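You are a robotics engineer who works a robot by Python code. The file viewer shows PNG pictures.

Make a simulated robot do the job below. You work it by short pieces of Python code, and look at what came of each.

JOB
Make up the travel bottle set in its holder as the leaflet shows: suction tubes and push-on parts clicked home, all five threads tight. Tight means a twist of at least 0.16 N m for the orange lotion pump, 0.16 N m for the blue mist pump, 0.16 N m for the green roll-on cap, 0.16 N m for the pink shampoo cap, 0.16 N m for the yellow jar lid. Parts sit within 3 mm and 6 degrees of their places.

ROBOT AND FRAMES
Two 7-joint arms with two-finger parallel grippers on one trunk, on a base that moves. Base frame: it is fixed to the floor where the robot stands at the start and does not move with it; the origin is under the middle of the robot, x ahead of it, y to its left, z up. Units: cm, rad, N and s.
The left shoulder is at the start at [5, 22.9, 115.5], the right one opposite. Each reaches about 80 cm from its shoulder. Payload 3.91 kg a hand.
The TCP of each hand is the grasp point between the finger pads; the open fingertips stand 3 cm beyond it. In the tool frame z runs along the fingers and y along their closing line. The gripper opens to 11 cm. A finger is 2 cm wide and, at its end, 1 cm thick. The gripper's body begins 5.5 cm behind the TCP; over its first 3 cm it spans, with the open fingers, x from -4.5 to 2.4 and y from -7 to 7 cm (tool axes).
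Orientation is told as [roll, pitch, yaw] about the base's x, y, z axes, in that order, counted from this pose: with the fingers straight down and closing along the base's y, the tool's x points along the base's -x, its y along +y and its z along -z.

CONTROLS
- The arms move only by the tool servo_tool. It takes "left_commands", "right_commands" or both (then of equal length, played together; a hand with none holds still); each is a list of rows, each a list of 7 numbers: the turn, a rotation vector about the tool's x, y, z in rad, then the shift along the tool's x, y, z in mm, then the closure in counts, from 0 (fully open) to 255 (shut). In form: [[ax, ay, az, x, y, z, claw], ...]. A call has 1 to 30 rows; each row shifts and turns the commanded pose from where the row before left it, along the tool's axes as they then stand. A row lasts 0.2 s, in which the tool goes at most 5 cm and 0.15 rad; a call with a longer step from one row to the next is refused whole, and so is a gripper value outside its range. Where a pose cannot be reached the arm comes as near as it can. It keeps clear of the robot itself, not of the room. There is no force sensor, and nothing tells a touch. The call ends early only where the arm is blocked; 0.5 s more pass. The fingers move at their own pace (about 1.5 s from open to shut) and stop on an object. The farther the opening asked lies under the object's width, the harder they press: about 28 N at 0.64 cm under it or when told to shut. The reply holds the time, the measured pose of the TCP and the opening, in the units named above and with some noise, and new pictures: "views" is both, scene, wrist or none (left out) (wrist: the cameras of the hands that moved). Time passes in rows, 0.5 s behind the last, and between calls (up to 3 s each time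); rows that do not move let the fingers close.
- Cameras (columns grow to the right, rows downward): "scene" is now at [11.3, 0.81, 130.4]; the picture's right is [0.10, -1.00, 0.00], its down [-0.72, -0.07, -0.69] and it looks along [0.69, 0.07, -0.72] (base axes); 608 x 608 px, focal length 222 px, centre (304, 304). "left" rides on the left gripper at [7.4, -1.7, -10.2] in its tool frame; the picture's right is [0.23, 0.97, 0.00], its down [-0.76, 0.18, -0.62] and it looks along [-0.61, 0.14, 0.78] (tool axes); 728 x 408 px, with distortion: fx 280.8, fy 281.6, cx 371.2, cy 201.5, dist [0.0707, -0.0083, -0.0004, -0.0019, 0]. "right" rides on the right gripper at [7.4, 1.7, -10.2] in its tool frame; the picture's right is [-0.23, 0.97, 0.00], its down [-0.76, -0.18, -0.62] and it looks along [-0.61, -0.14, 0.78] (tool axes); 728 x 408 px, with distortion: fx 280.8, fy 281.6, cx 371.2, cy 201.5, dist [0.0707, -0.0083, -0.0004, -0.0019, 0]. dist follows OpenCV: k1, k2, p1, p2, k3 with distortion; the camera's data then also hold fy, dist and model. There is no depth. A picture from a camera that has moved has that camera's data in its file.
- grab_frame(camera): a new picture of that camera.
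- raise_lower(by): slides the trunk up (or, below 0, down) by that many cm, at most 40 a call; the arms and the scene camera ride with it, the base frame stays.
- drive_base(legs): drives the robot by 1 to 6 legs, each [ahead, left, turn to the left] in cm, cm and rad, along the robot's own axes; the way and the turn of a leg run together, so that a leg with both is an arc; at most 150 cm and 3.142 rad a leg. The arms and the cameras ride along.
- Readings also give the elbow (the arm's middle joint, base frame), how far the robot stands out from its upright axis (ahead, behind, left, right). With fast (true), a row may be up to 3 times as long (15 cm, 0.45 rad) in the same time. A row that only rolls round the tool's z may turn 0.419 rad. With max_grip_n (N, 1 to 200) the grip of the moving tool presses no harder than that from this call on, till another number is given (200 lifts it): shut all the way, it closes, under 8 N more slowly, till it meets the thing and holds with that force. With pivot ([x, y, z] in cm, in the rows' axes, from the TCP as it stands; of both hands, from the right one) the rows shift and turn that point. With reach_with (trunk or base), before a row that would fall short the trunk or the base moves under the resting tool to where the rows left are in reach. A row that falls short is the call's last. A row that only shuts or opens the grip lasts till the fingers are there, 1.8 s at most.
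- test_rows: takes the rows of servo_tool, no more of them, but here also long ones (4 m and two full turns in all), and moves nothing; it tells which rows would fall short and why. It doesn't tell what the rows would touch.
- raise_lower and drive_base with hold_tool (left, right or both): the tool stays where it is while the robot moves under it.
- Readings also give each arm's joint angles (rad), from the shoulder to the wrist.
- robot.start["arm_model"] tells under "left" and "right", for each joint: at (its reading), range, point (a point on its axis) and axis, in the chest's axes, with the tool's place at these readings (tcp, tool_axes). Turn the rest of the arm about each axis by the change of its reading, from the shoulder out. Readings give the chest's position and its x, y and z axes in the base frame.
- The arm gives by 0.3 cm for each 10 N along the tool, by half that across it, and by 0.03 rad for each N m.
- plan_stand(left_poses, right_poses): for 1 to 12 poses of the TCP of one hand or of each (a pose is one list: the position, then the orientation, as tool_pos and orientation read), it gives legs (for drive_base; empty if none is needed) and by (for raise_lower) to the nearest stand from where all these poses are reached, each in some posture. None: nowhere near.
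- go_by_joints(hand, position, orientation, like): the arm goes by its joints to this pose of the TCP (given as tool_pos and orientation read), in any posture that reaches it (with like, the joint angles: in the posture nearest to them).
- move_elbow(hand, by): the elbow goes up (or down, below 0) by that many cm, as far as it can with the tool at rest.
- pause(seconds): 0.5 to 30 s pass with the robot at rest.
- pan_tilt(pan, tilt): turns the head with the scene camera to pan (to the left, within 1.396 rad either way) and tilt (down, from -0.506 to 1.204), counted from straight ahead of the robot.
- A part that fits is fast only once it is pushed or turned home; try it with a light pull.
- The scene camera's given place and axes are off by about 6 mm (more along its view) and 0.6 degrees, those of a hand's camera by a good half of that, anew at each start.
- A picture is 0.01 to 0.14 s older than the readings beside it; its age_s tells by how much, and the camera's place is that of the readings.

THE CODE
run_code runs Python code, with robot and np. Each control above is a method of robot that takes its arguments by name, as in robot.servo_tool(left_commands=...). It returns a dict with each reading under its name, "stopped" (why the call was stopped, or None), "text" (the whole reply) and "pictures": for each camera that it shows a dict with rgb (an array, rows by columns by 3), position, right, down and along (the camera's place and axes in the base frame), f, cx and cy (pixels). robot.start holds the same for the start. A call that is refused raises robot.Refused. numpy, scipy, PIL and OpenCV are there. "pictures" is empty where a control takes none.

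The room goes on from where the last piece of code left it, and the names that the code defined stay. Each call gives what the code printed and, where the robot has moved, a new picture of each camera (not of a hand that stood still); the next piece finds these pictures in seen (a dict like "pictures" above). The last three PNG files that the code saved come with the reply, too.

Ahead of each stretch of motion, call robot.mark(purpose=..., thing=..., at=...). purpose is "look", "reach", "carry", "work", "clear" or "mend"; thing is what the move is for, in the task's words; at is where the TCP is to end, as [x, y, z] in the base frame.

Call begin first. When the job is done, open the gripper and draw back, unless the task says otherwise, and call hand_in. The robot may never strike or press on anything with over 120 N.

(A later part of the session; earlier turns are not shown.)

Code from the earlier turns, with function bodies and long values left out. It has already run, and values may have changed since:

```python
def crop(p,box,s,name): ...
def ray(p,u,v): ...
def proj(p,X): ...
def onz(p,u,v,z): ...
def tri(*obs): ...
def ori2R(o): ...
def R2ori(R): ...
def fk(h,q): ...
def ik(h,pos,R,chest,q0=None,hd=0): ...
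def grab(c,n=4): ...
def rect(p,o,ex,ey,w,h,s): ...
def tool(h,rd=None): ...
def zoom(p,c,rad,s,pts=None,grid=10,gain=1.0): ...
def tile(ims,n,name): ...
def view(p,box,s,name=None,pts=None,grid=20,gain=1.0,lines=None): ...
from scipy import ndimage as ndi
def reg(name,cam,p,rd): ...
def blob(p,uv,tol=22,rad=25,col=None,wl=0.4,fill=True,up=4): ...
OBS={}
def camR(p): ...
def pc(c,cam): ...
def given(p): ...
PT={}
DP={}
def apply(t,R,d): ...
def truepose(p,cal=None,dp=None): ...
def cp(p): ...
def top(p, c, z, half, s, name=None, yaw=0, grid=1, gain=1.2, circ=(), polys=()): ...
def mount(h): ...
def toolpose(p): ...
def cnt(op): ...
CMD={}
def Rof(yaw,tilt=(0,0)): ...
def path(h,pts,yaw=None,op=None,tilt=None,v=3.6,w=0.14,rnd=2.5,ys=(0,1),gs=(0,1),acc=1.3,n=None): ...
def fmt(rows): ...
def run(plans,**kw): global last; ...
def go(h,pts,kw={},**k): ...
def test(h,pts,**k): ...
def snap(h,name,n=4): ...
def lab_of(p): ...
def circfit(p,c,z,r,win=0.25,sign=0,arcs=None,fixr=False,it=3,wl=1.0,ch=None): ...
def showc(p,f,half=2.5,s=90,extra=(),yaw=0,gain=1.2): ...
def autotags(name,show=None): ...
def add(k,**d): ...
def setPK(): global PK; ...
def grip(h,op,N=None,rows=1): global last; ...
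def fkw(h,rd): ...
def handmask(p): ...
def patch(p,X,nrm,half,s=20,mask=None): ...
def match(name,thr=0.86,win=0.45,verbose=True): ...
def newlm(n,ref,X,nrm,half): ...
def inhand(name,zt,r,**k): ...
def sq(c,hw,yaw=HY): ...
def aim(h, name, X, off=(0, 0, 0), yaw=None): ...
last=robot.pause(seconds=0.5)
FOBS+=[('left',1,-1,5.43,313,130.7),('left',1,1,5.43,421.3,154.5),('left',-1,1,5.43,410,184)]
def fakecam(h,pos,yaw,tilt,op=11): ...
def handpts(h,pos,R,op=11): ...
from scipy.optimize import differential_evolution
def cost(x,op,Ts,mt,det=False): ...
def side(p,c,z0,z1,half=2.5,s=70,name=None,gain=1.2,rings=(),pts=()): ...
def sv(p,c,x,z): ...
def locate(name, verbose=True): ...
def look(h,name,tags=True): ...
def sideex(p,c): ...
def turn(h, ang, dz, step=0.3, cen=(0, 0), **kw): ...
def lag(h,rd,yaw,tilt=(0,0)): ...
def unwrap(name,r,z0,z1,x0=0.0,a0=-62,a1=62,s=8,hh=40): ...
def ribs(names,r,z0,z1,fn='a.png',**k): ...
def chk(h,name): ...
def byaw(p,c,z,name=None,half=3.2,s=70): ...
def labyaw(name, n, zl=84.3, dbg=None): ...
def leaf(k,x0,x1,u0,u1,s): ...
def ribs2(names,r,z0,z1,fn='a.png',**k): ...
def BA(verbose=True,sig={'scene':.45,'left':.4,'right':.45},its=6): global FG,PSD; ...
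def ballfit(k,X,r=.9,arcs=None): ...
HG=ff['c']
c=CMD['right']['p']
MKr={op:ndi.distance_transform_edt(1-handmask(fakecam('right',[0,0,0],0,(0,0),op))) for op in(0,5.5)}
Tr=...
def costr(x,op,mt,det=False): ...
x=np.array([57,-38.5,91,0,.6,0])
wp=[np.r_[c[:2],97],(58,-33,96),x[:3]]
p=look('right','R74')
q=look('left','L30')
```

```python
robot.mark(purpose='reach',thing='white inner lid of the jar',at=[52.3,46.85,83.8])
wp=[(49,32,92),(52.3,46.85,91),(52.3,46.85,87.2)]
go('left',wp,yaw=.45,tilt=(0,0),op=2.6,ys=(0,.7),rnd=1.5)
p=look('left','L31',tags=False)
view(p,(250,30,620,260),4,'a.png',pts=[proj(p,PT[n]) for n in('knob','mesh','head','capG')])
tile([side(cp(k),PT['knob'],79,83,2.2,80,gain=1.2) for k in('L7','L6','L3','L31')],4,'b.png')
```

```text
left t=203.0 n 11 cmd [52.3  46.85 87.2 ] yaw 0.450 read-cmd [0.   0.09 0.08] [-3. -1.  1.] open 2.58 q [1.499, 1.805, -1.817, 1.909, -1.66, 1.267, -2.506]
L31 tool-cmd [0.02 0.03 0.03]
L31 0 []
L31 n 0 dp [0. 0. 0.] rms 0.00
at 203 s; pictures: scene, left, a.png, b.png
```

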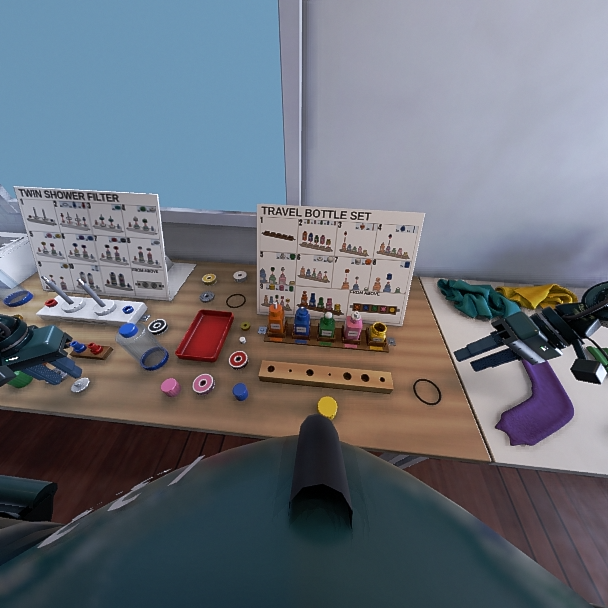

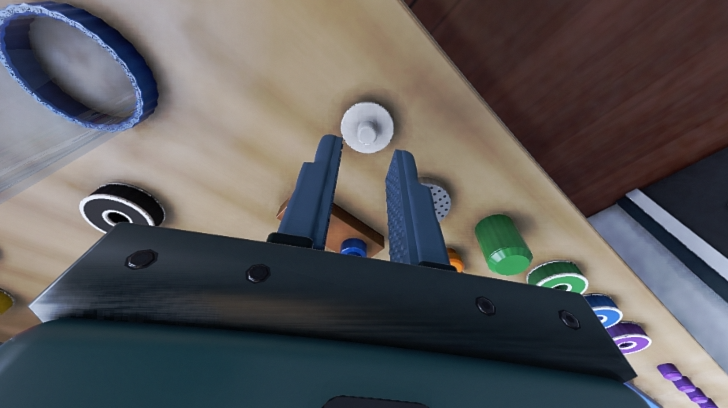

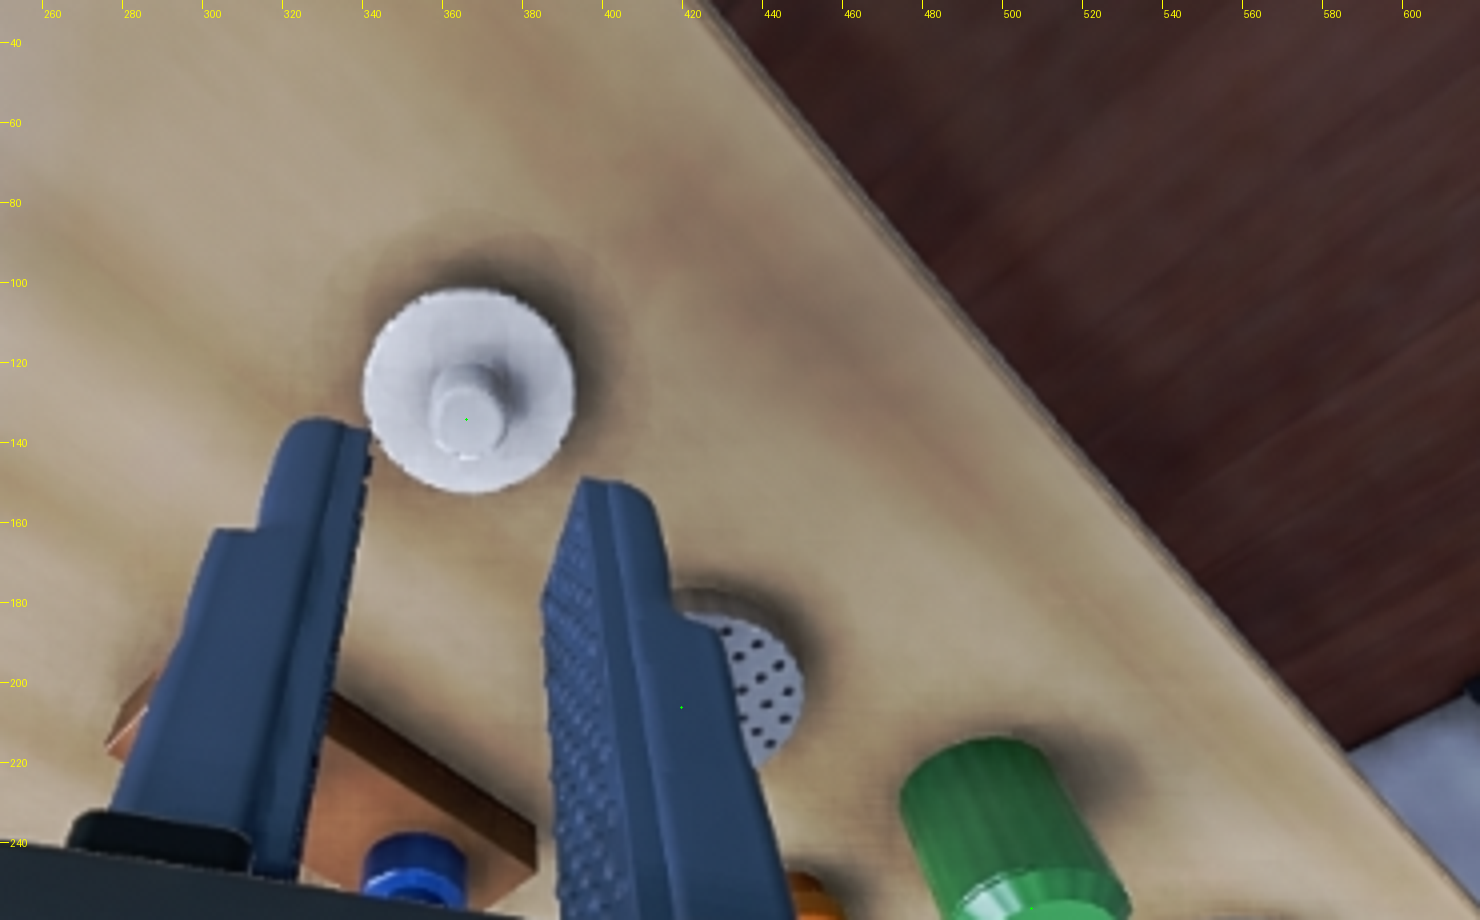

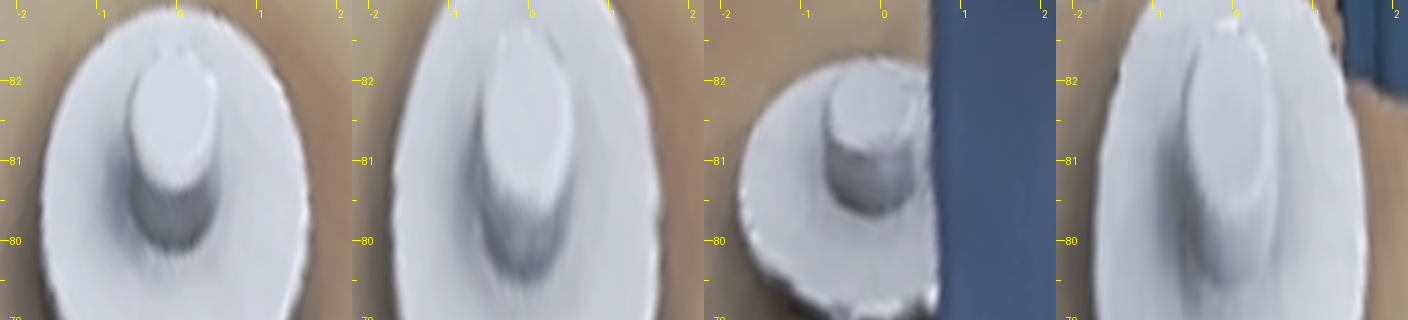

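```python
for k in('L31','L7','L6','L3','L0','L2'):
    arcs={'L3':[(-60,130)],'L2':[(120,300)]}.get(k)
    ff=circfit(cp(k),PT['knob'],80.75,1.65,win=.2,sign=-1,arcs=arcs);print(k,ff['c'],round(ff['r'],2),round(ff['inl'],2))
    if ff['inl']>.7:add(k,flange=ff['uv'])
add('L31',knob=(366.3,135));add('L7',knob=sv(cp('L7'),PT['knob'],-.02,81.53));add('L6',knob=sv(cp('L6'),PT['knob'],0,81.55));add('L3',knob=sv(cp('L3'),PT['knob'],-.12,81.66))
for k in('S1','L0'):OBS['knob'].pop(k,None)
FOBS+=[('left',1,-1,2.58,342,137),('left',1,1,2.58,395,148.7),('left',-1,1,2.58,384.5,179.5)]
BA();t,R=toolpose('L31');print(PT['flange'],PT['knob'],PSD['flange'],t,R.T@(PT['flange']-t))
```

```text
L31 [52.27 46.86 80.75] 1.67 0.97
L7 [52.28 46.85 80.75] 1.65 0.88
L6 [52.26 46.84 80.75] 1.65 0.93
L3 [52.13 46.79 80.75] 1.69 0.5
L0 [52.34 46.87 80.75] 1.66 0.82
L2 [52.22 46.89 80.75] 1.68 1.0
left [ 0.41 -0.04  0.02] [-5.42 -5.26 -3.51] sd [0.01 0.04 0.05] [0.98 0.71 0.66]
right [-0.05  0.17  0.21] [-1.48  0.44  6.49] sd [0.01 0.03 0.05] [0.72 0.62 0.56]
scene [ 0.58 -0.55  0.54] [ -3.46   6.72 -12.41] sd [0.11 0.13 0.09] [2.09 1.69 1.31]
fingers [0.97 0.09 2.85] rms 0.17936007670990392 dp sd [0.04 0.03 0.03] bad []
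[52.22 46.79 80.88] [52.27 46.82 81.6 ] [0.04 0.05 0.11] [52.33 46.85 87.22] [0.12 0.01 6.34]
at 203 s; pictures: none, as the robot has not moved
```

```python
g=aim('left','L31',np.r_[(PT['flange'][:2]+PT['knob'][:2])/2,83.8])
go('left',[g+[0,0,1.6],g],v=1.3,op=2.2,rnd=.5)
grip('left',0,N=25)
p=look('left','L32',tags=False);t,R=toolpose('L32');zD=t[2];print(t)
fd=inhand('L32',zD-80.83,1.66,win=.2,sign=-1,arcs=[(-20,60),(165,245)]);print(fd['tool'],fd['r'],fd['inl'])
tile([showc(p,fd,2.2,90,yaw=.45)],1,'a.png')
held=np.array([fd['tool'][0],0,0]);hs=zD-80.68
c=CMD['left']['p'];g=aim('left','L32',np.r_[PT['nY'][:2],85.8+hs+2.0],off=held,yaw=.1)
wp=[np.r_[c[:2],90],(52,27,94),(60,-20,96),np.r_[g[:2],95],g]
test('left',wp,yaw=.1,rnd=1.5)
for pp in(g,g-[0,0,2.5]):print(ik('left',pp,Rof(.1),(20.65,-3.28,115.3),hd=-.0675,q0=[1.5,-.2,-1.8,.9,-1.5,1.3,-2]))
```

```text
left t=204.0 n 3 cmd [52.22 46.81 83.78] yaw 0.450 read-cmd [-0.03  0.07  0.03] [-1. -0.  1.] open 2.17 q [1.447, 1.768, -1.883, 1.874, -1.681, 1.148, -2.496]
left grip t=205.0 open 1.07 read-cmd [-0.    0.1   0.14] None
L32 tool-cmd [0.   0.08 0.18]
L32 0 []
L32 n 0 dp [0. 0. 0.] rms 0.00
[52.22 46.89 83.96]
[-0.04  0.03  3.13] 1.6715538315584637 0.6829268292682927
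26 every row is in reach
(array([ 1.54, -0.37, -1.77,  0.75, -1.45,  1.42, -1.86]), np.float64(7.620145613326566e-05))
(array([ 1.49, -0.38, -1.8 ,  0.72, -1.47,  1.39, -1.87]), np.float64(9.083388335510985e-05))
at 205 s; pictures: scene, left, a.png
```

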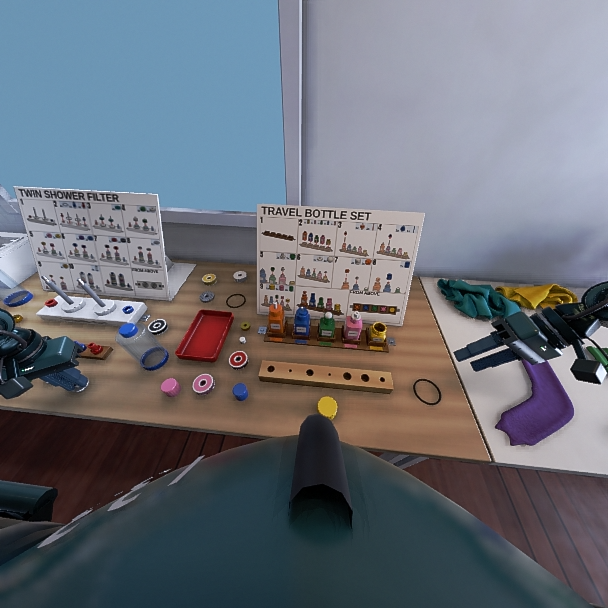

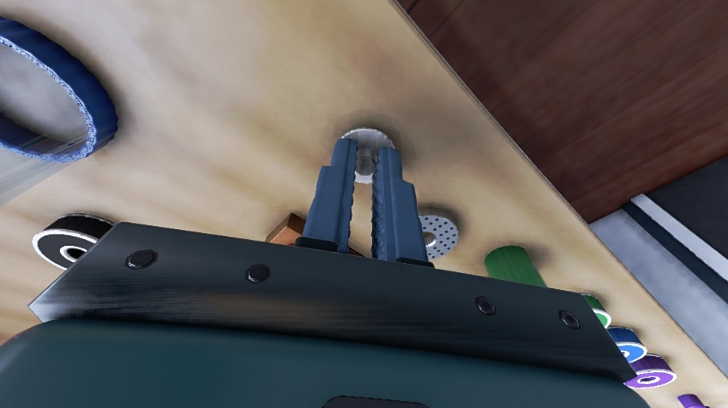

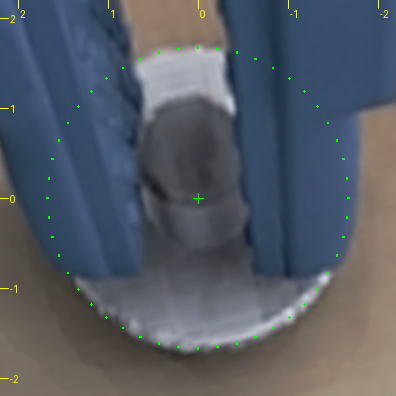

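```python
robot.mark(purpose='carry',thing='white inner lid of the jar',at=[67.64,-22.18,89.1])
wp=[np.r_[c[:2],91],(52,27,94),(62,-16,95.5),np.r_[g[:2],94.5],g]
go('left',wp,yaw=.1,rnd=1.5)
p=look('left','L33');q=look('right','R75')
f=circfit(p,PT['nY'],85.8,1.39,win=.2,sign=1,arcs=[(130,240)],fixr=True);print(f['c'],f['r'],f['inl'],PT['nY'])
t,R=toolpose('L33');print(t,'neck in tool',R.T@(PT['nY']-t))
tile([top(p,PT['nY'],85.8,2.5,90,yaw=.1,circ=(1.39,1.7)),side(q,PT['nY'],84,90,2.5,75,gain=1.2,rings=[(1.66,t[2]-hs,t),(1.7,85.8)])],3,'a.png')
```

```text
left t=210.4 n 25 cmd [ 67.61 -22.27  90.9 ] yaw 0.100 read-cmd [ 0.13 -0.05  0.07] [-1. -2.  5.] open 1.07 q [1.501, -0.363, -1.672, 0.744, -1.56, 1.468, -1.861]
L33 tool-cmd [ 0.14 -0.    0.07]
L33 [('tagY', [-0.3, -0.5]), ('tagB', [0.3, -0.3]), ('tagO', [0.8, -0.0])]
L33 5 []
L33 n 8 dp [ 0.04  0.04 -0.05] rms 0.15
R75 tool-cmd [-0.32  0.19  0.58]
R75 [('tagG', [0.1, 0.1]), ('tagB', [0.1, 0.1])]
R75 9 []
R75 n 11 dp [-0.01 -0.   -0.01] rms 0.07
[ 67.64 -22.21  85.8 ] 1.39 1.0 [ 67.65 -22.18  85.8 ]
[ 67.78 -22.23  90.91] neck in tool [0.14 0.08 5.11]
at 210 s; pictures: scene, left, a.png
```

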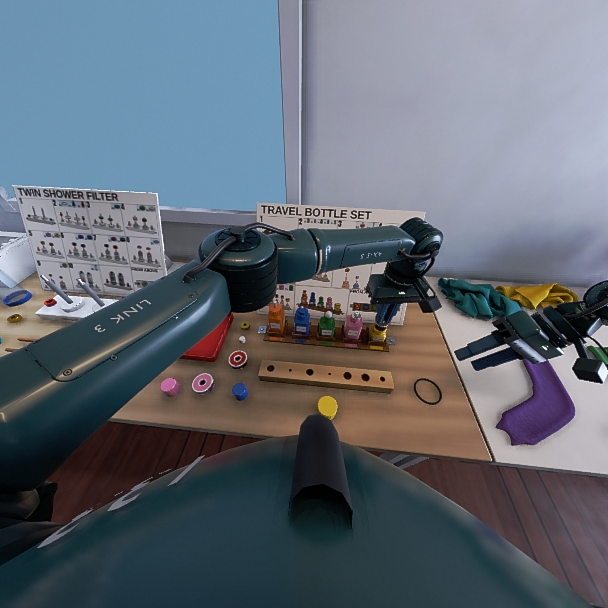

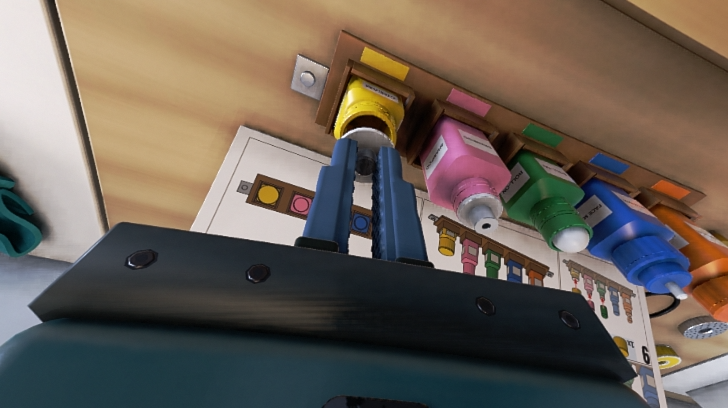

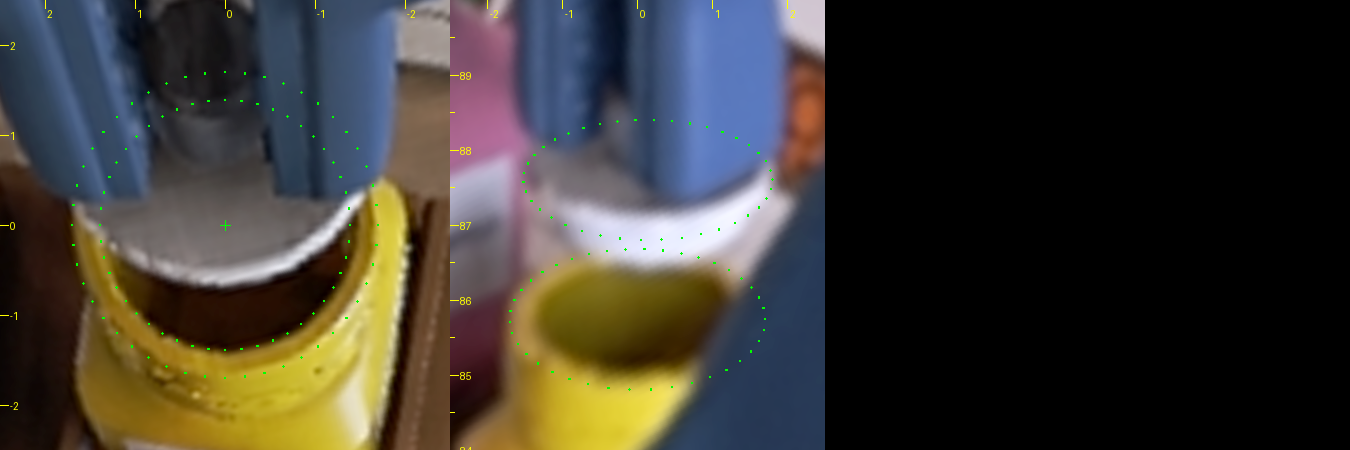

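```python
d=R@np.array([.17,.06,0]);d[2]=0;c=CMD['left']['p']+d
go('left',[c+[0,0,-1.1]],v=.6,acc=.4)
p=look('left','L34');t,R=toolpose('L34');print(t,'neck in tool',R.T@(PT['nY']-t),held)
```

```text
left t=211.3 n 3 cmd [ 67.43 -22.22  89.8 ] yaw 0.100 read-cmd [0.07 0.05 0.12] [-1. -4.  7.] open 1.07 q [1.484, -0.351, -1.686, 0.766, -1.569, 1.45, -1.845]
L34 tool-cmd [0.04 0.11 0.04]
L34 [('tagY', [-0.5, -1.1]), ('tagG', [0.1, -0.7]), ('tagO', [0.7, -0.2])]
L34 5 ['tabR']
L34 n 8 dp [ 0.06  0.07 -0.04] rms 0.17
[ 67.53 -22.05  89.8 ] neck in tool [-0.09 -0.13  4.  ] [-0.04  0.    0.  ]
at 211 s; pictures: scene, left
```

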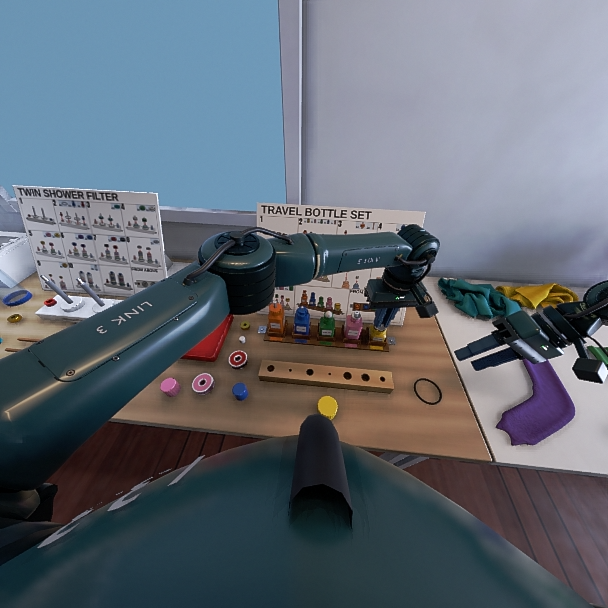

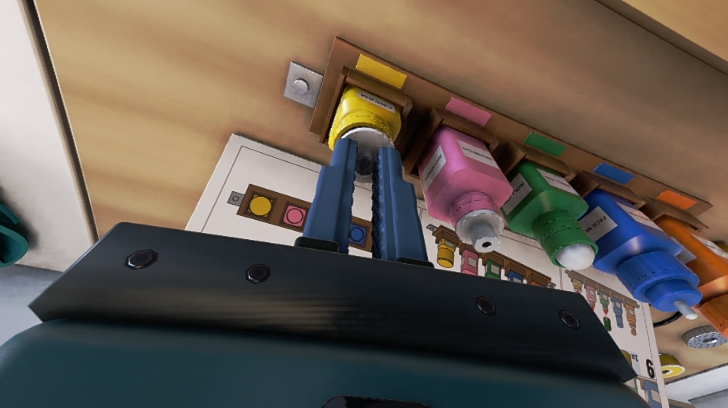

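```python
robot.mark(purpose='work',thing='white inner lid of the jar',at=[67.64,-22.18,89.1])
d=R@np.array([-.03,-.09,0]);d[2]=0;c=CMD['left']['p']+d
go('left',[c+[0,0,-.12],c+[0,0,-1.38]],v=.3,acc=.2,rnd=.06)
p=look('left','L35');q=look('right','R76');t,R=toolpose('L35');print(t,'neck in tool',R.T@(PT['nY']-t),hs)
tile([view(p,(320,80,420,185),4),side(q,PT['nY'],84,88.5,2.5,90,gain=1.2,rings=[(1.7,85.8)])],3,'a.png')
```

```text
left t=212.8 n 6 cmd [ 67.47 -22.31  88.42] yaw 0.100 read-cmd [0.1  0.   0.67] [-3. -4.  7.] open 1.07 q [1.466, -0.365, -1.693, 0.737, -1.576, 1.438, -1.859]
L35 tool-cmd [0.13 0.03 0.67]
L35 [('tagY', [-1.4, 0.5]), ('tagB', [-1.2, 0.7]), ('tagO', [-1.3, 0.7])]
L35 4 ['tabR']
L35 n 7 dp [-0.03  0.08 -0.04] rms 0.17
R76 tool-cmd [-0.3   0.17  0.57]
R76 [('tagG', [-0.4, 0.6]), ('tagB', [-0.5, 0.6]), ('tagO', [-0.7, 0.7])]
R76 6 []
R76 n 9 dp [-0.04  0.01  0.02] rms 0.11
[ 67.56 -22.19  89.05] neck in tool [-0.07  0.01  3.25] 3.283242542265725
at 213 s; pictures: scene, left, a.png
```

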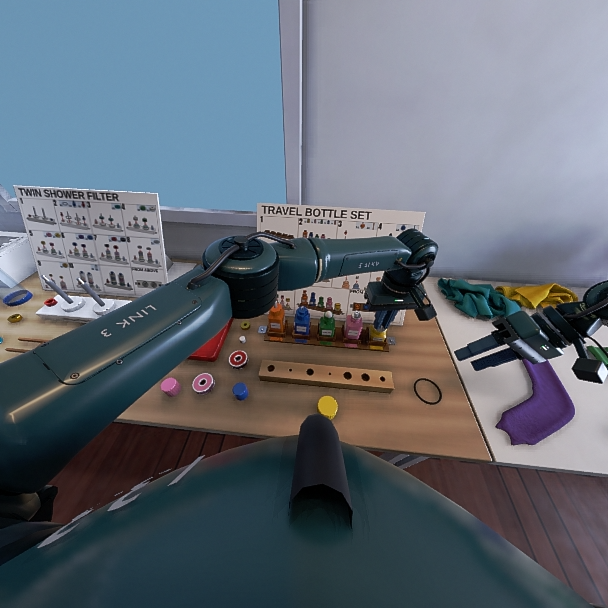

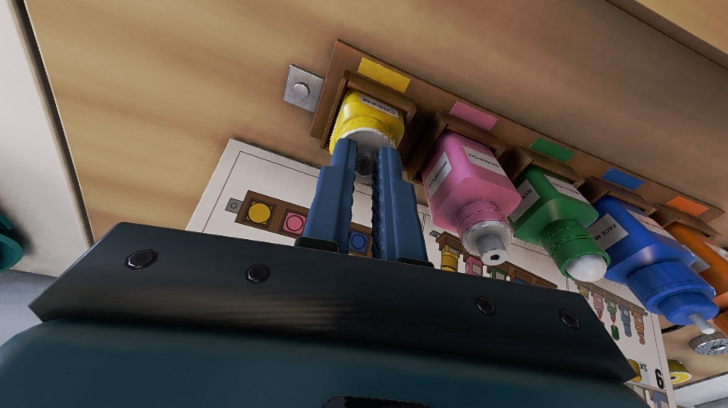

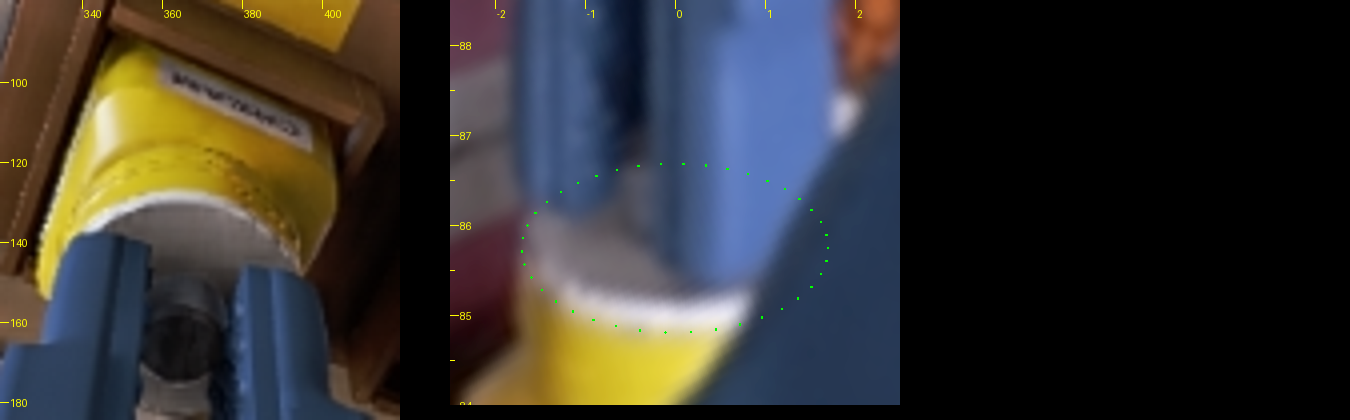

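```python
c=CMD['left']['p']
go('left',[c+[0,0,1.1]],v=.6,acc=.4)
p=look('left','L36');q=look('right','R77');t,R=toolpose('L36');print(t)
tile([view(cp('L35'),(320,70,420,175),4),view(p,(320,70,420,175),4),side(q,PT['nY'],84,88.5,2.5,90,gain=1.2,rings=[(1.7,85.8)])],3,'a.png')
```

```text
left t=213.8 n 3 cmd [ 67.47 -22.31  89.52] yaw 0.100 read-cmd [0.05 0.16 0.12] [-1. -2.  5.] open 1.07 q [1.478, -0.356, -1.688, 0.756, -1.571, 1.447, -1.852]
L36 tool-cmd [0.02 0.13 0.03]
L36 [('tagY', [-0.4, -1.4]), ('tagG', [-0.2, -1.0]), ('tagB', [-0.3, -0.8]), ('tagO', [-0.1, -0.5])]
L36 4 ['tabR']
L36 n 8 dp [0.06 0.06 0.01] rms 0.14
R77 tool-cmd [-0.24  0.11  0.5 ]
R77 [('tagG', [-1.2, 1.0]), ('tagB', [-1.5, 1.1])]
R77 6 []
R77 n 8 dp [-0.05  0.05  0.05] rms 0.13
[ 67.54 -22.11  89.56]
at 214 s; pictures: scene, left, a.png
```

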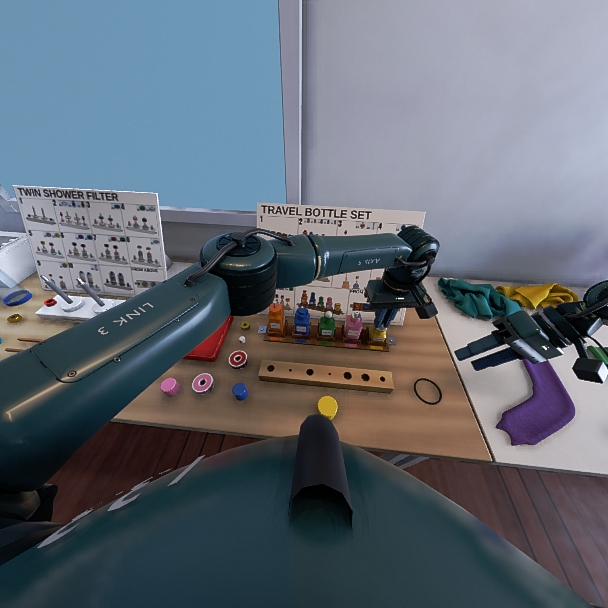

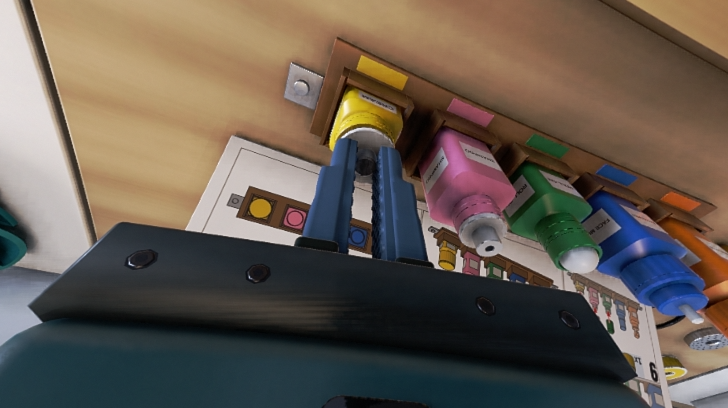

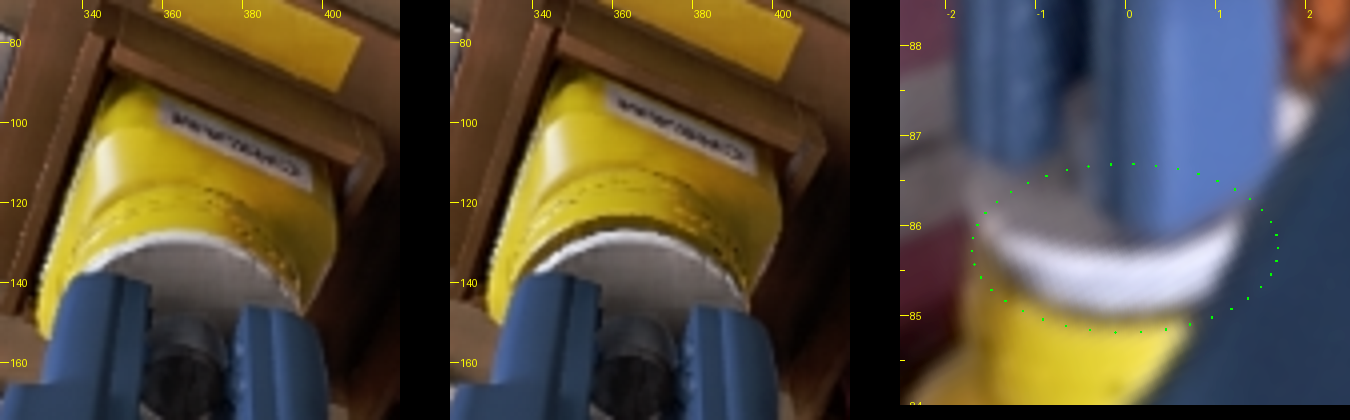

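```python
robot.mark(purpose='work',thing='white inner lid of the jar',at=[67.64,-22.18,89.05])
c=CMD['left']['p']+[.03,-.03,0]
go('left',[c+[0,0,-1.75]],v=.35,acc=.2)
p=look('left','L37');q=look('right','R78');t,R=toolpose('L37');print(t,'neck in tool',R.T@(PT['nY']-t),hs)
im=[view(p,(320,70,420,175),4),side(q,PT['nY'],84,88.5,2.5,90,gain=1.2,rings=[(1.7,85.8)])]
go('left',[c+[0,0,-.2]],v=.6,acc=.4)
p=look('left','L38');q=look('right','R79');t,R=toolpose('L38');print(t)
tile(im+[view(p,(320,70,420,175),4),side(q,PT['nY'],84,88.5,2.5,90,gain=1.2,rings=[(1.7,85.8)])],2,'a.png')
```

```text
left t=215.4 n 7 cmd [ 67.5  -22.34  87.77] yaw 0.100 read-cmd [0.05 0.17 1.25] [-3. -5.  7.] open 1.07 q [1.463, -0.367, -1.696, 0.731, -1.578, 1.435, -1.862]
L37 tool-cmd [-0.03  0.2   1.15]
L37 [('tagY', [0.3, -1.2]), ('tagG', [0.6, -0.8]), ('tagB', [0.6, -0.6]), ('tagO', [0.7, -0.3])]
L37 4 ['tabR']
L37 n 8 dp [ 0.06  0.02 -0.02] rms 0.13
R78 tool-cmd [-0.4   0.23  0.62]
R78 [('tagG', [0.2, 0.0]), ('tagB', [0.1, 0.0]), ('tagO', [-0.2, 0.3])]
R78 6 []
R78 n 9 dp [-0.01 -0.03  0.01] rms 0.16
[ 67.53 -22.12  88.91] neck in tool [-0.09 -0.05  3.11] 3.283242542265725
left t=216.7 n 4 cmd [ 67.5  -22.34  89.32] yaw 0.100 read-cmd [0.12 0.11 0.01] [-3. -2.  6.] open 1.07 q [1.471, -0.365, -1.691, 0.744, -1.573, 1.443, -1.855]
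L38 tool-cmd [ 0.01  0.06 -0.  ]
L38 [('tagY', [-0.5, -0.1]), ('tagG', [-0.4, -0.0]), ('tagB', [-0.4, -0.0]), ('tagO', [-0.3, 0.1])]
L38 4 ['tabR']
L38 n 8 dp [ 0.    0.05 -0.03] rms 0.14
R79 tool-cmd [-0.29  0.07  0.54]
R79 [('tagG', [-1.0, 0.3]), ('tagB', [-1.0, 0.4]), ('tagO', [-0.9, 0.4])]
R79 6 []
R79 n 9 dp [-0.02  0.04  0.05] rms 0.08
[ 67.51 -22.23  89.29]
at 217 s; pictures: scene, a.png
```

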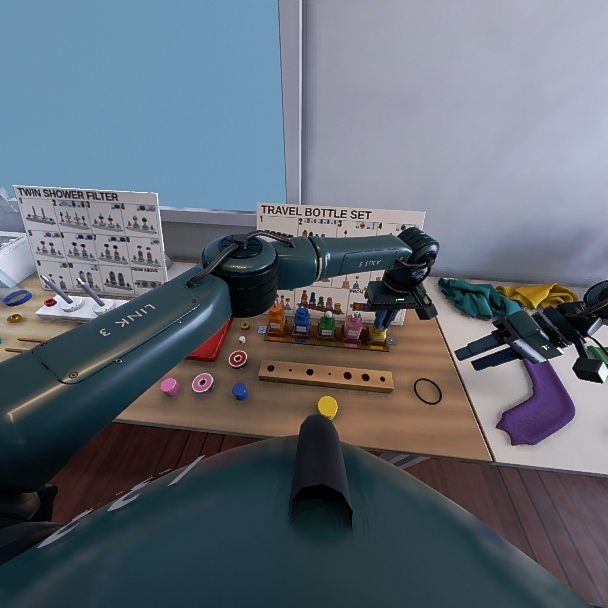

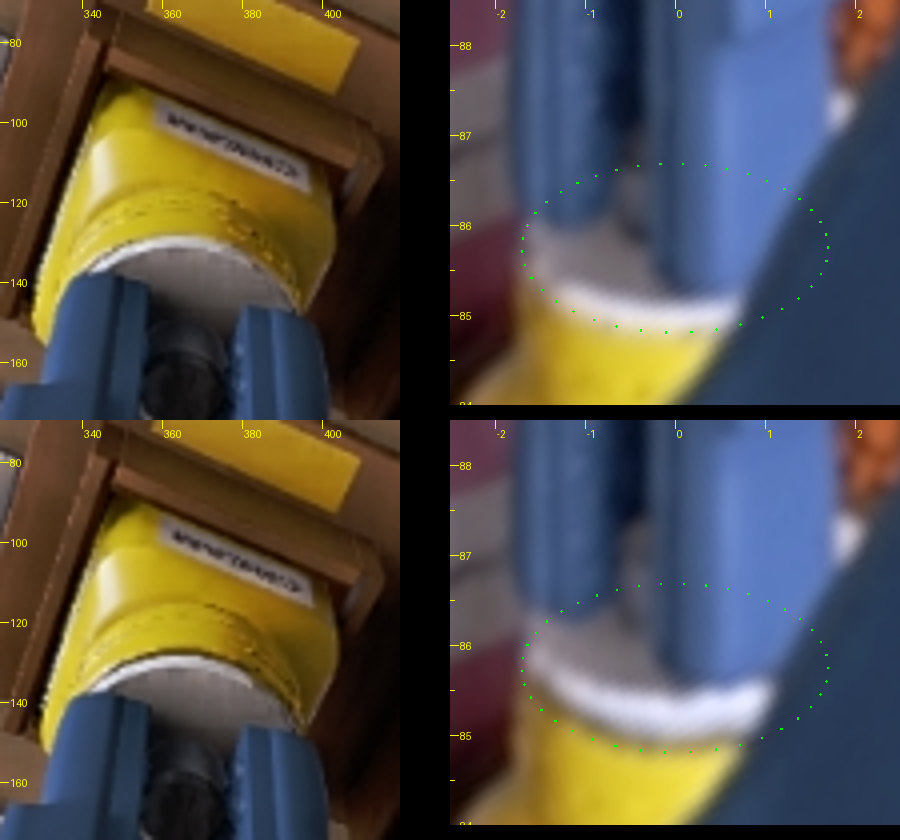

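```python
c=CMD['left']['p']+[.07,.02,0]
go('left',[c+[0,0,-.5]],v=.4,acc=.3)
robot.mark(purpose='clear',thing='white inner lid of the jar',at=[67.6,-22.2,93])
grip('left',2.4)
p=look('left','L39')
for k in('L7','L6','L2'):
    ff=circfit(cp(k),PT['head'],81.5,1.1,win=.25,arcs=[(-10,70),(130,350)] if k=='L2' else [(-60,50)]);print(k,ff['c'],round(ff['r'],2),round(ff['inl'],2))
tile([side(cp(k),PT['head'],78.5,83.5,2.8,70) for k in('L7','L6','L2')]+[top(cp(k),PT['head'],81.5,2.8,70) for k in('L7','L6','L2')],3,'a.png')
```

```text
left t=217.3 n 2 cmd [ 67.57 -22.32  88.82] yaw 0.100 read-cmd [0.1  0.07 0.13] [-4. -2.  7.] open 1.07 q [1.464, -0.367, -1.695, 0.733, -1.574, 1.438, -1.862]
left grip t=218.1 open 2.39 read-cmd [0.06 0.06 0.12] None
L39 tool-cmd [0.01 0.05 0.13]
L39 [('tagY', [-0.7, -0.4]), ('tagG', [-0.4, -0.3]), ('tagB', [-0.3, -0.2]), ('tagO', [-0.2, 0.0])]
L39 4 ['tabR']
L39 n 8 dp [ 0.02  0.06 -0.02] rms 0.15
L7 [57.1  60.37 81.5 ] 1.6 0.82
L6 [57.25 60.22 81.5 ] 1.39 0.93
L2 [57.39 60.25 81.5 ] 1.18 0.79
at 218 s; pictures: scene, left, a.png
```

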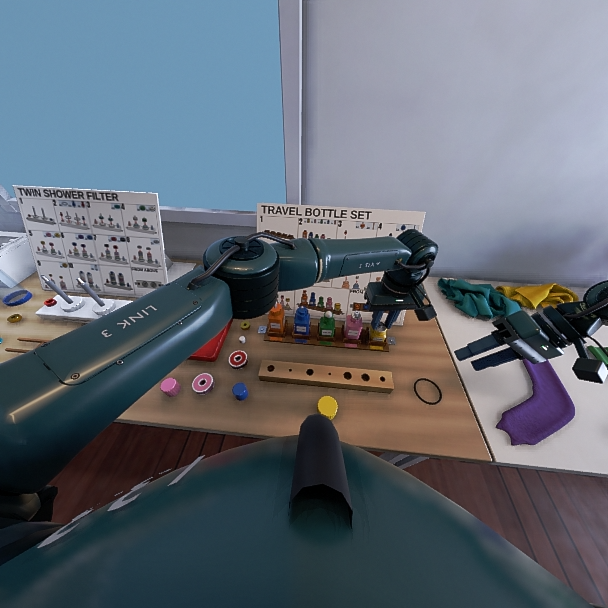

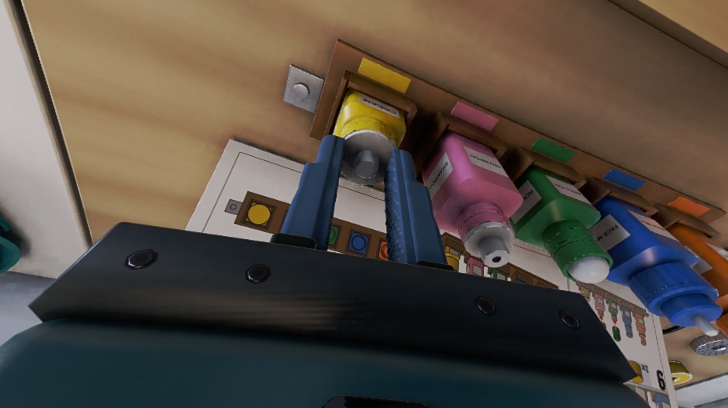

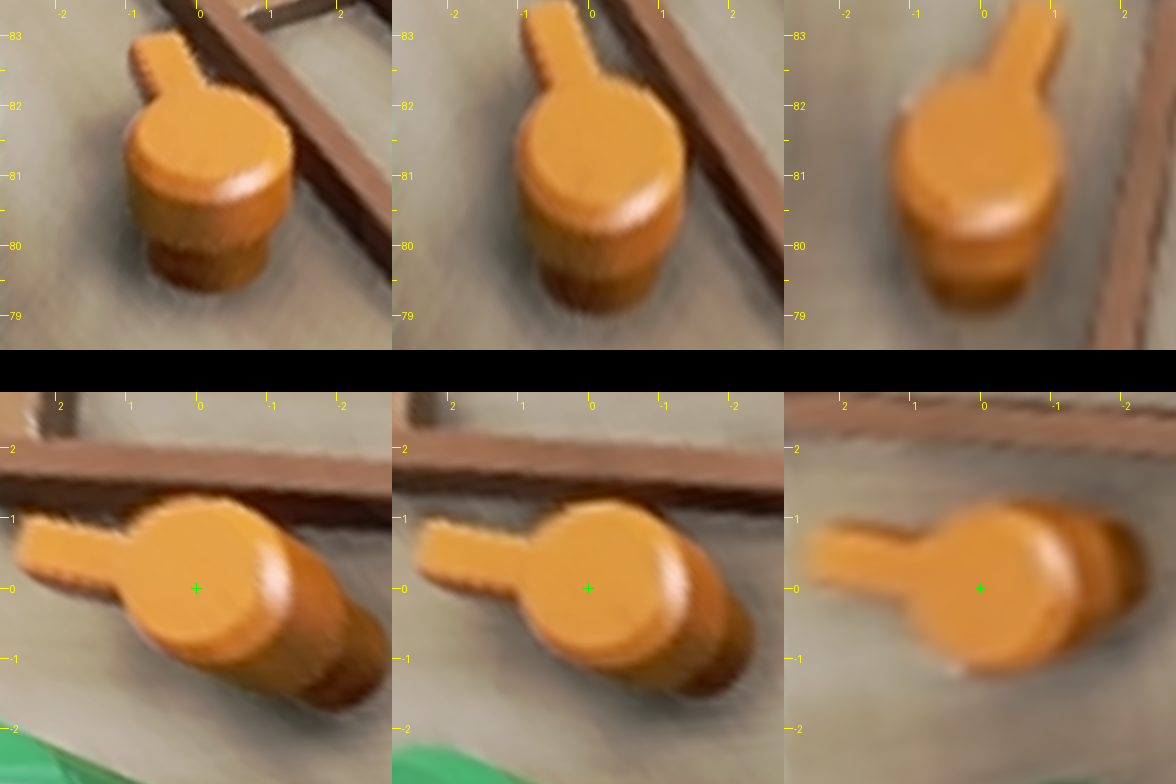

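```python
robot.mark(purpose='reach',thing='orange pump head',at=[57.45,60.4,84])
c=CMD['left']['p'];wp=[np.r_[c[:2],95.5],(58,-12,97),(54,30,98),(57.45,60.35,95),(57.45,60.35,88)]
test('left',wp,yaw=1.4,op=3.0,ys=(.1,.9),gs=(.15,1),rnd=1.5,v=4.4)
go('left',wp,yaw=1.4,op=3.0,ys=(.1,.9),gs=(.15,1),rnd=1.5,v=4.4)
p=look('left','L40',tags=False)
view(p,(230,20,560,240),4,'a.png',pts=[proj(p,PT[n]) for n in('mesh','head','capG')])
```

```text
26 every row is in reach
left t=223.8 n 26 cmd [57.45 60.35 88.  ] yaw 1.400 read-cmd [-0.07  0.29  0.03] [ 0. -3.  2.] open 3.08 q [1.367, 1.6, -1.651, 1.248, -1.471, 1.3, -2.039]
L40 tool-cmd [-0.06  0.32  0.02]
L40 0 []
L40 n 0 dp [0. 0. 0.] rms 0.00
at 224 s; pictures: scene, left, a.png
```

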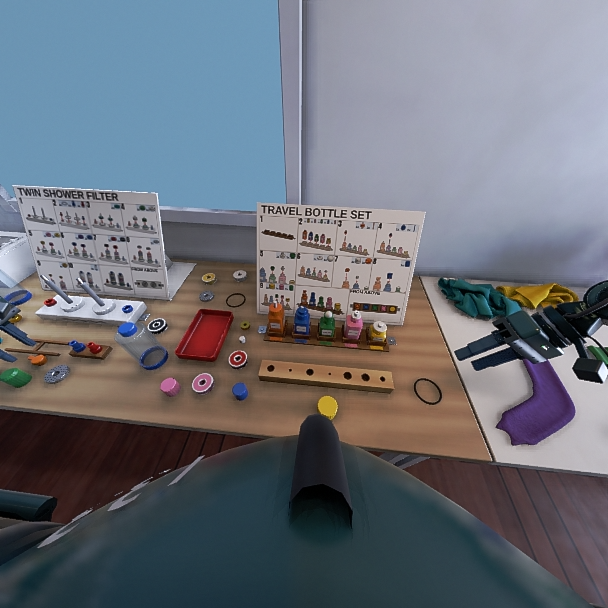

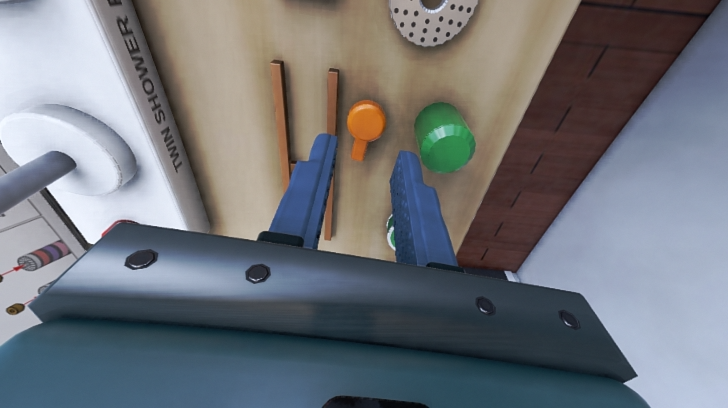

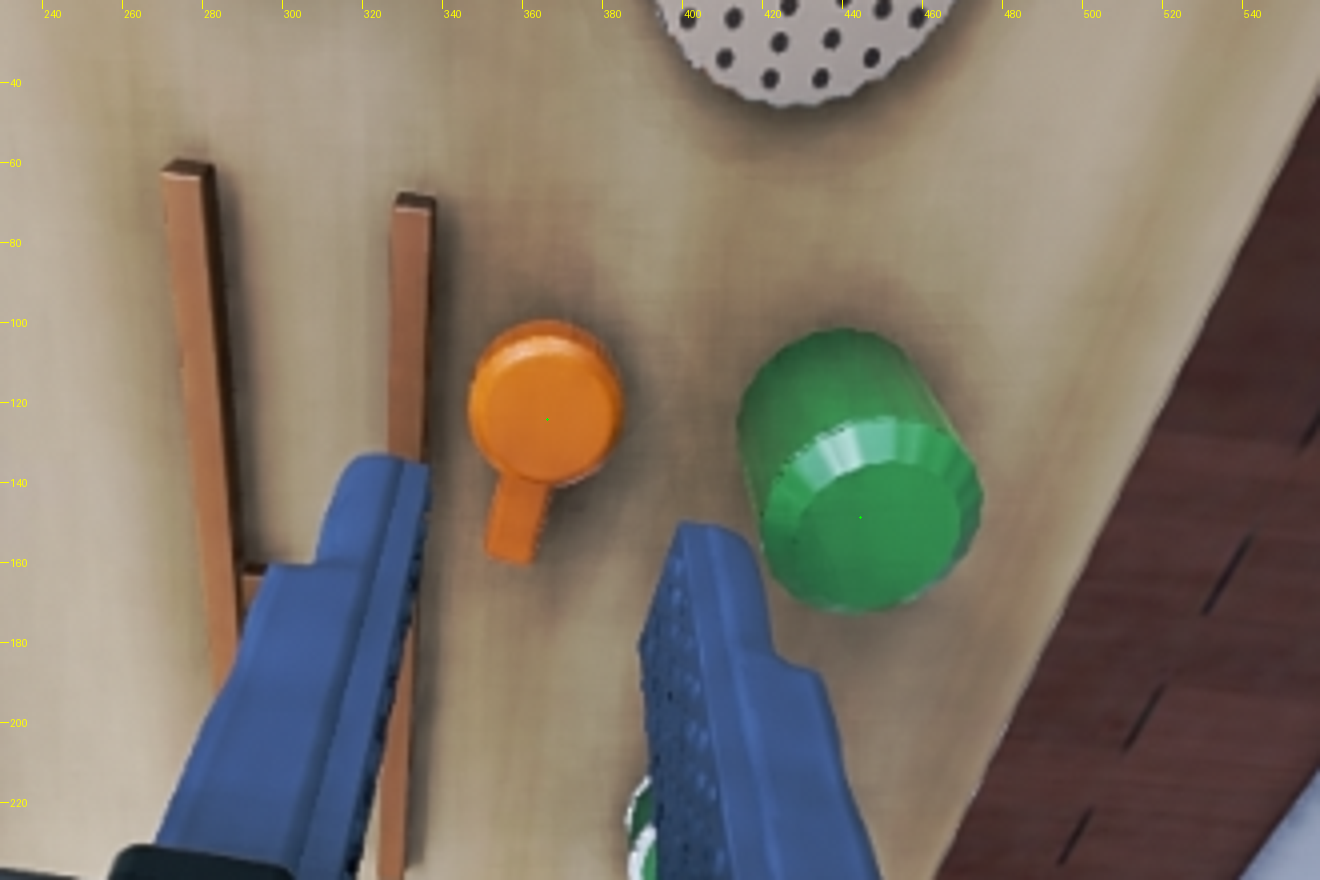

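```python
def tv(p,c,z,a,b):  # pixel of a point read in a top view (a ahead, b left)
    return proj(p,[c[0]+a,c[1]+b,z])
hc0=PT['head'].copy()
OBS['head']={};add('L40',head=(365.8,124));add('L7',head=tv(cp('L7'),hc0,81.5,.2,.08));add('L6',head=tv(cp('L6'),hc0,81.5,.17,0));add('L2',head=tv(cp('L2'),hc0,81.5,.08,.0))
OBS['capG']={};add('L40',capG=(445.3,153));add('L31',capG=(511,264));add('L6',capG=(654,140))
fm=circfit(cp('L40'),PT['mesh'],PT['mesh'][2],2.2,win=.3,arcs=[(20,170)],sign=-1);print(fm['c'],fm['r'],fm['inl'],PT['mesh'])
for k in('L6','L7','L2'):
    fm_=circfit(cp(k),PT['mesh'],PT['mesh'][2],2.2,win=.3,arcs=[(0,180)]);print(k,fm_['c'],fm_['r'],fm_['inl'])
add('L40',rail=(332.7,71));add('L2',rail=(353.5,218.3))
BA(False)
for n in('head','capG','rail','mesh'):print(n,PT[n],PSD[n])
p=cp('L40');t,R=toolpose('L40');print(t,DP['L40'],[R.T@(PT[n]-t) for n in('head','capG','rail')])
tile([top(p,PT['head'],PT['head'][2],(3.2,3),90,yaw=1.4,circ=(1.0,1.17)),side(cp('L7'),PT['head'],78.5,83.5,2.2,90,rings=[(.87,80.15),(1.17,80.9),(1.17,81.45),(1,PT['head'][2])]),side(cp('L31'),PT['capG'],78.5,85,2.2,80,rings=[(1.55,80.15),(1.55,82.9),(1.15,PT['capG'][2])])],3,'a.png')
```

```text
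[54.47 53.89 81.02] 2.1263303993913656 0.9473684210526315 [54.49 53.74 81.02]
L6 [54.44 53.7  81.02] 2.1878569833401773 0.5869565217391305
L7 [54.44 53.74 81.02] 2.1597379915342043 0.5652173913043478
L2 [54.46 53.98 81.02] 1.9807626095543325 0.32608695652173914
head [57.46 60.26 81.67] [0.04 0.08 0.1 ]
capG [52.77 60.85 83.67] [0.04 0.08 0.09]
rail [59.5  57.68 80.61] [0.05 0.08 0.14]
mesh [54.47 53.71 81.03] [0.04 0.07 0.1 ]
[57.39 60.67 88.03] [ 0.01  0.01  0.01  0.   -0.   -0.  ] [array([ 0.4 , -0.12,  6.36]), array([0.61, 4.59, 4.34]), array([ 2.6 , -2.56,  7.42])]
at 224 s; pictures: a.png
```

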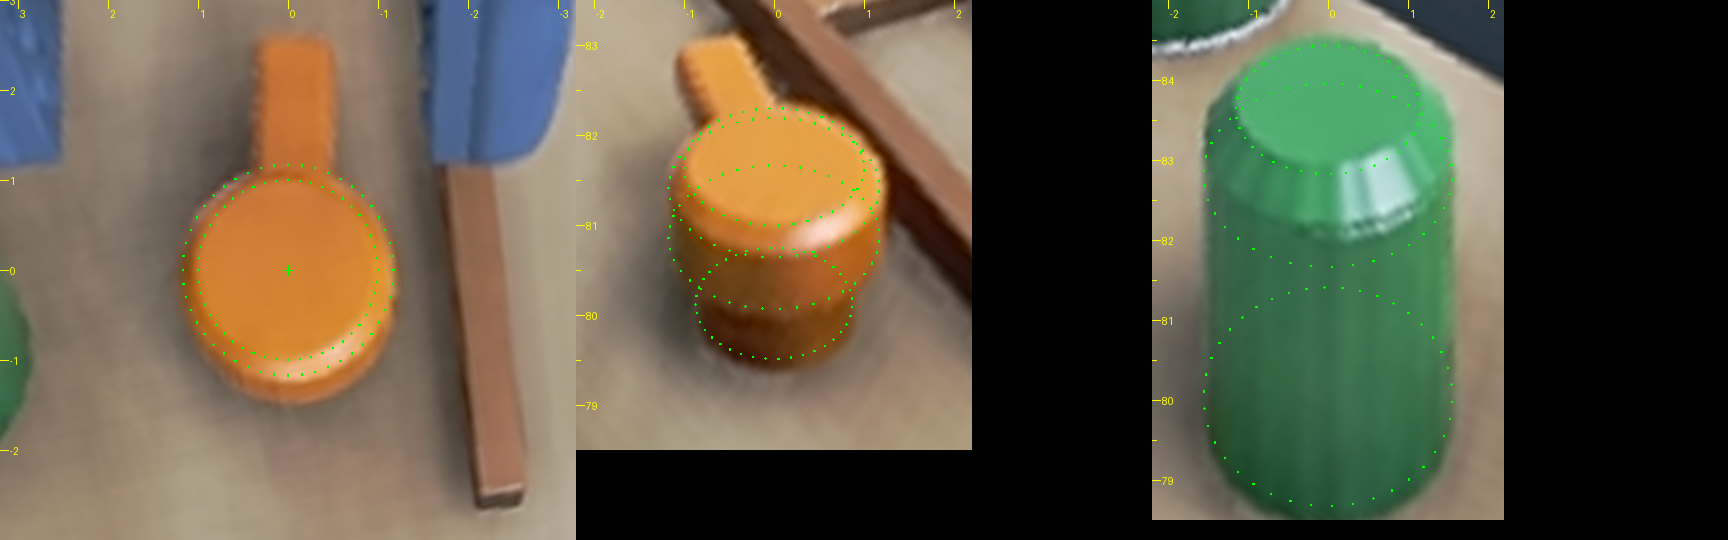

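```python
g=aim('left','L40',np.r_[PT['head'][:2],83.8],yaw=1.38)
go('left',[g+[0,0,2.0],g],v=1.2,op=2.72,rnd=.5,yaw=1.38,ys=(0,.4))
grip('left',0,N=25)
p=look('left','L41',tags=False);t,R=toolpose('L41');zh=t[2];print(t)
fd=inhand('L41',zh-81.67,1.0,win=.15,arcs=[(-20+79,0+79),(160+79,230+79)],fixr=True);print(fd['tool'],fd['r'],fd['inl'])
c_=t+R@np.array([0,0,zh-81.67]);top(p,c_,c_[2],(2.2,3),100,'a.png',yaw=1.38,circ=(1.0,))
```

```text
left t=224.9 n 4 cmd [57.51 59.94 83.77] yaw 1.380 read-cmd [-0.12  0.08  0.05] [-0. -2.  4.] open 2.68 q [1.285, 1.56, -1.709, 1.229, -1.421, 1.168, -2.053]
left grip t=225.5 open 2.28 read-cmd [-0.13  0.09  0.05] None
L41 tool-cmd [-0.12  0.17  0.  ]
L41 0 []
L41 n 0 dp [0. 0. 0.] rms 0.00
[57.39 60.11 83.78]
[0.02 0.03 2.1 ] 1.0 0.9565217391304348
at 226 s; pictures: scene, left, a.png
```

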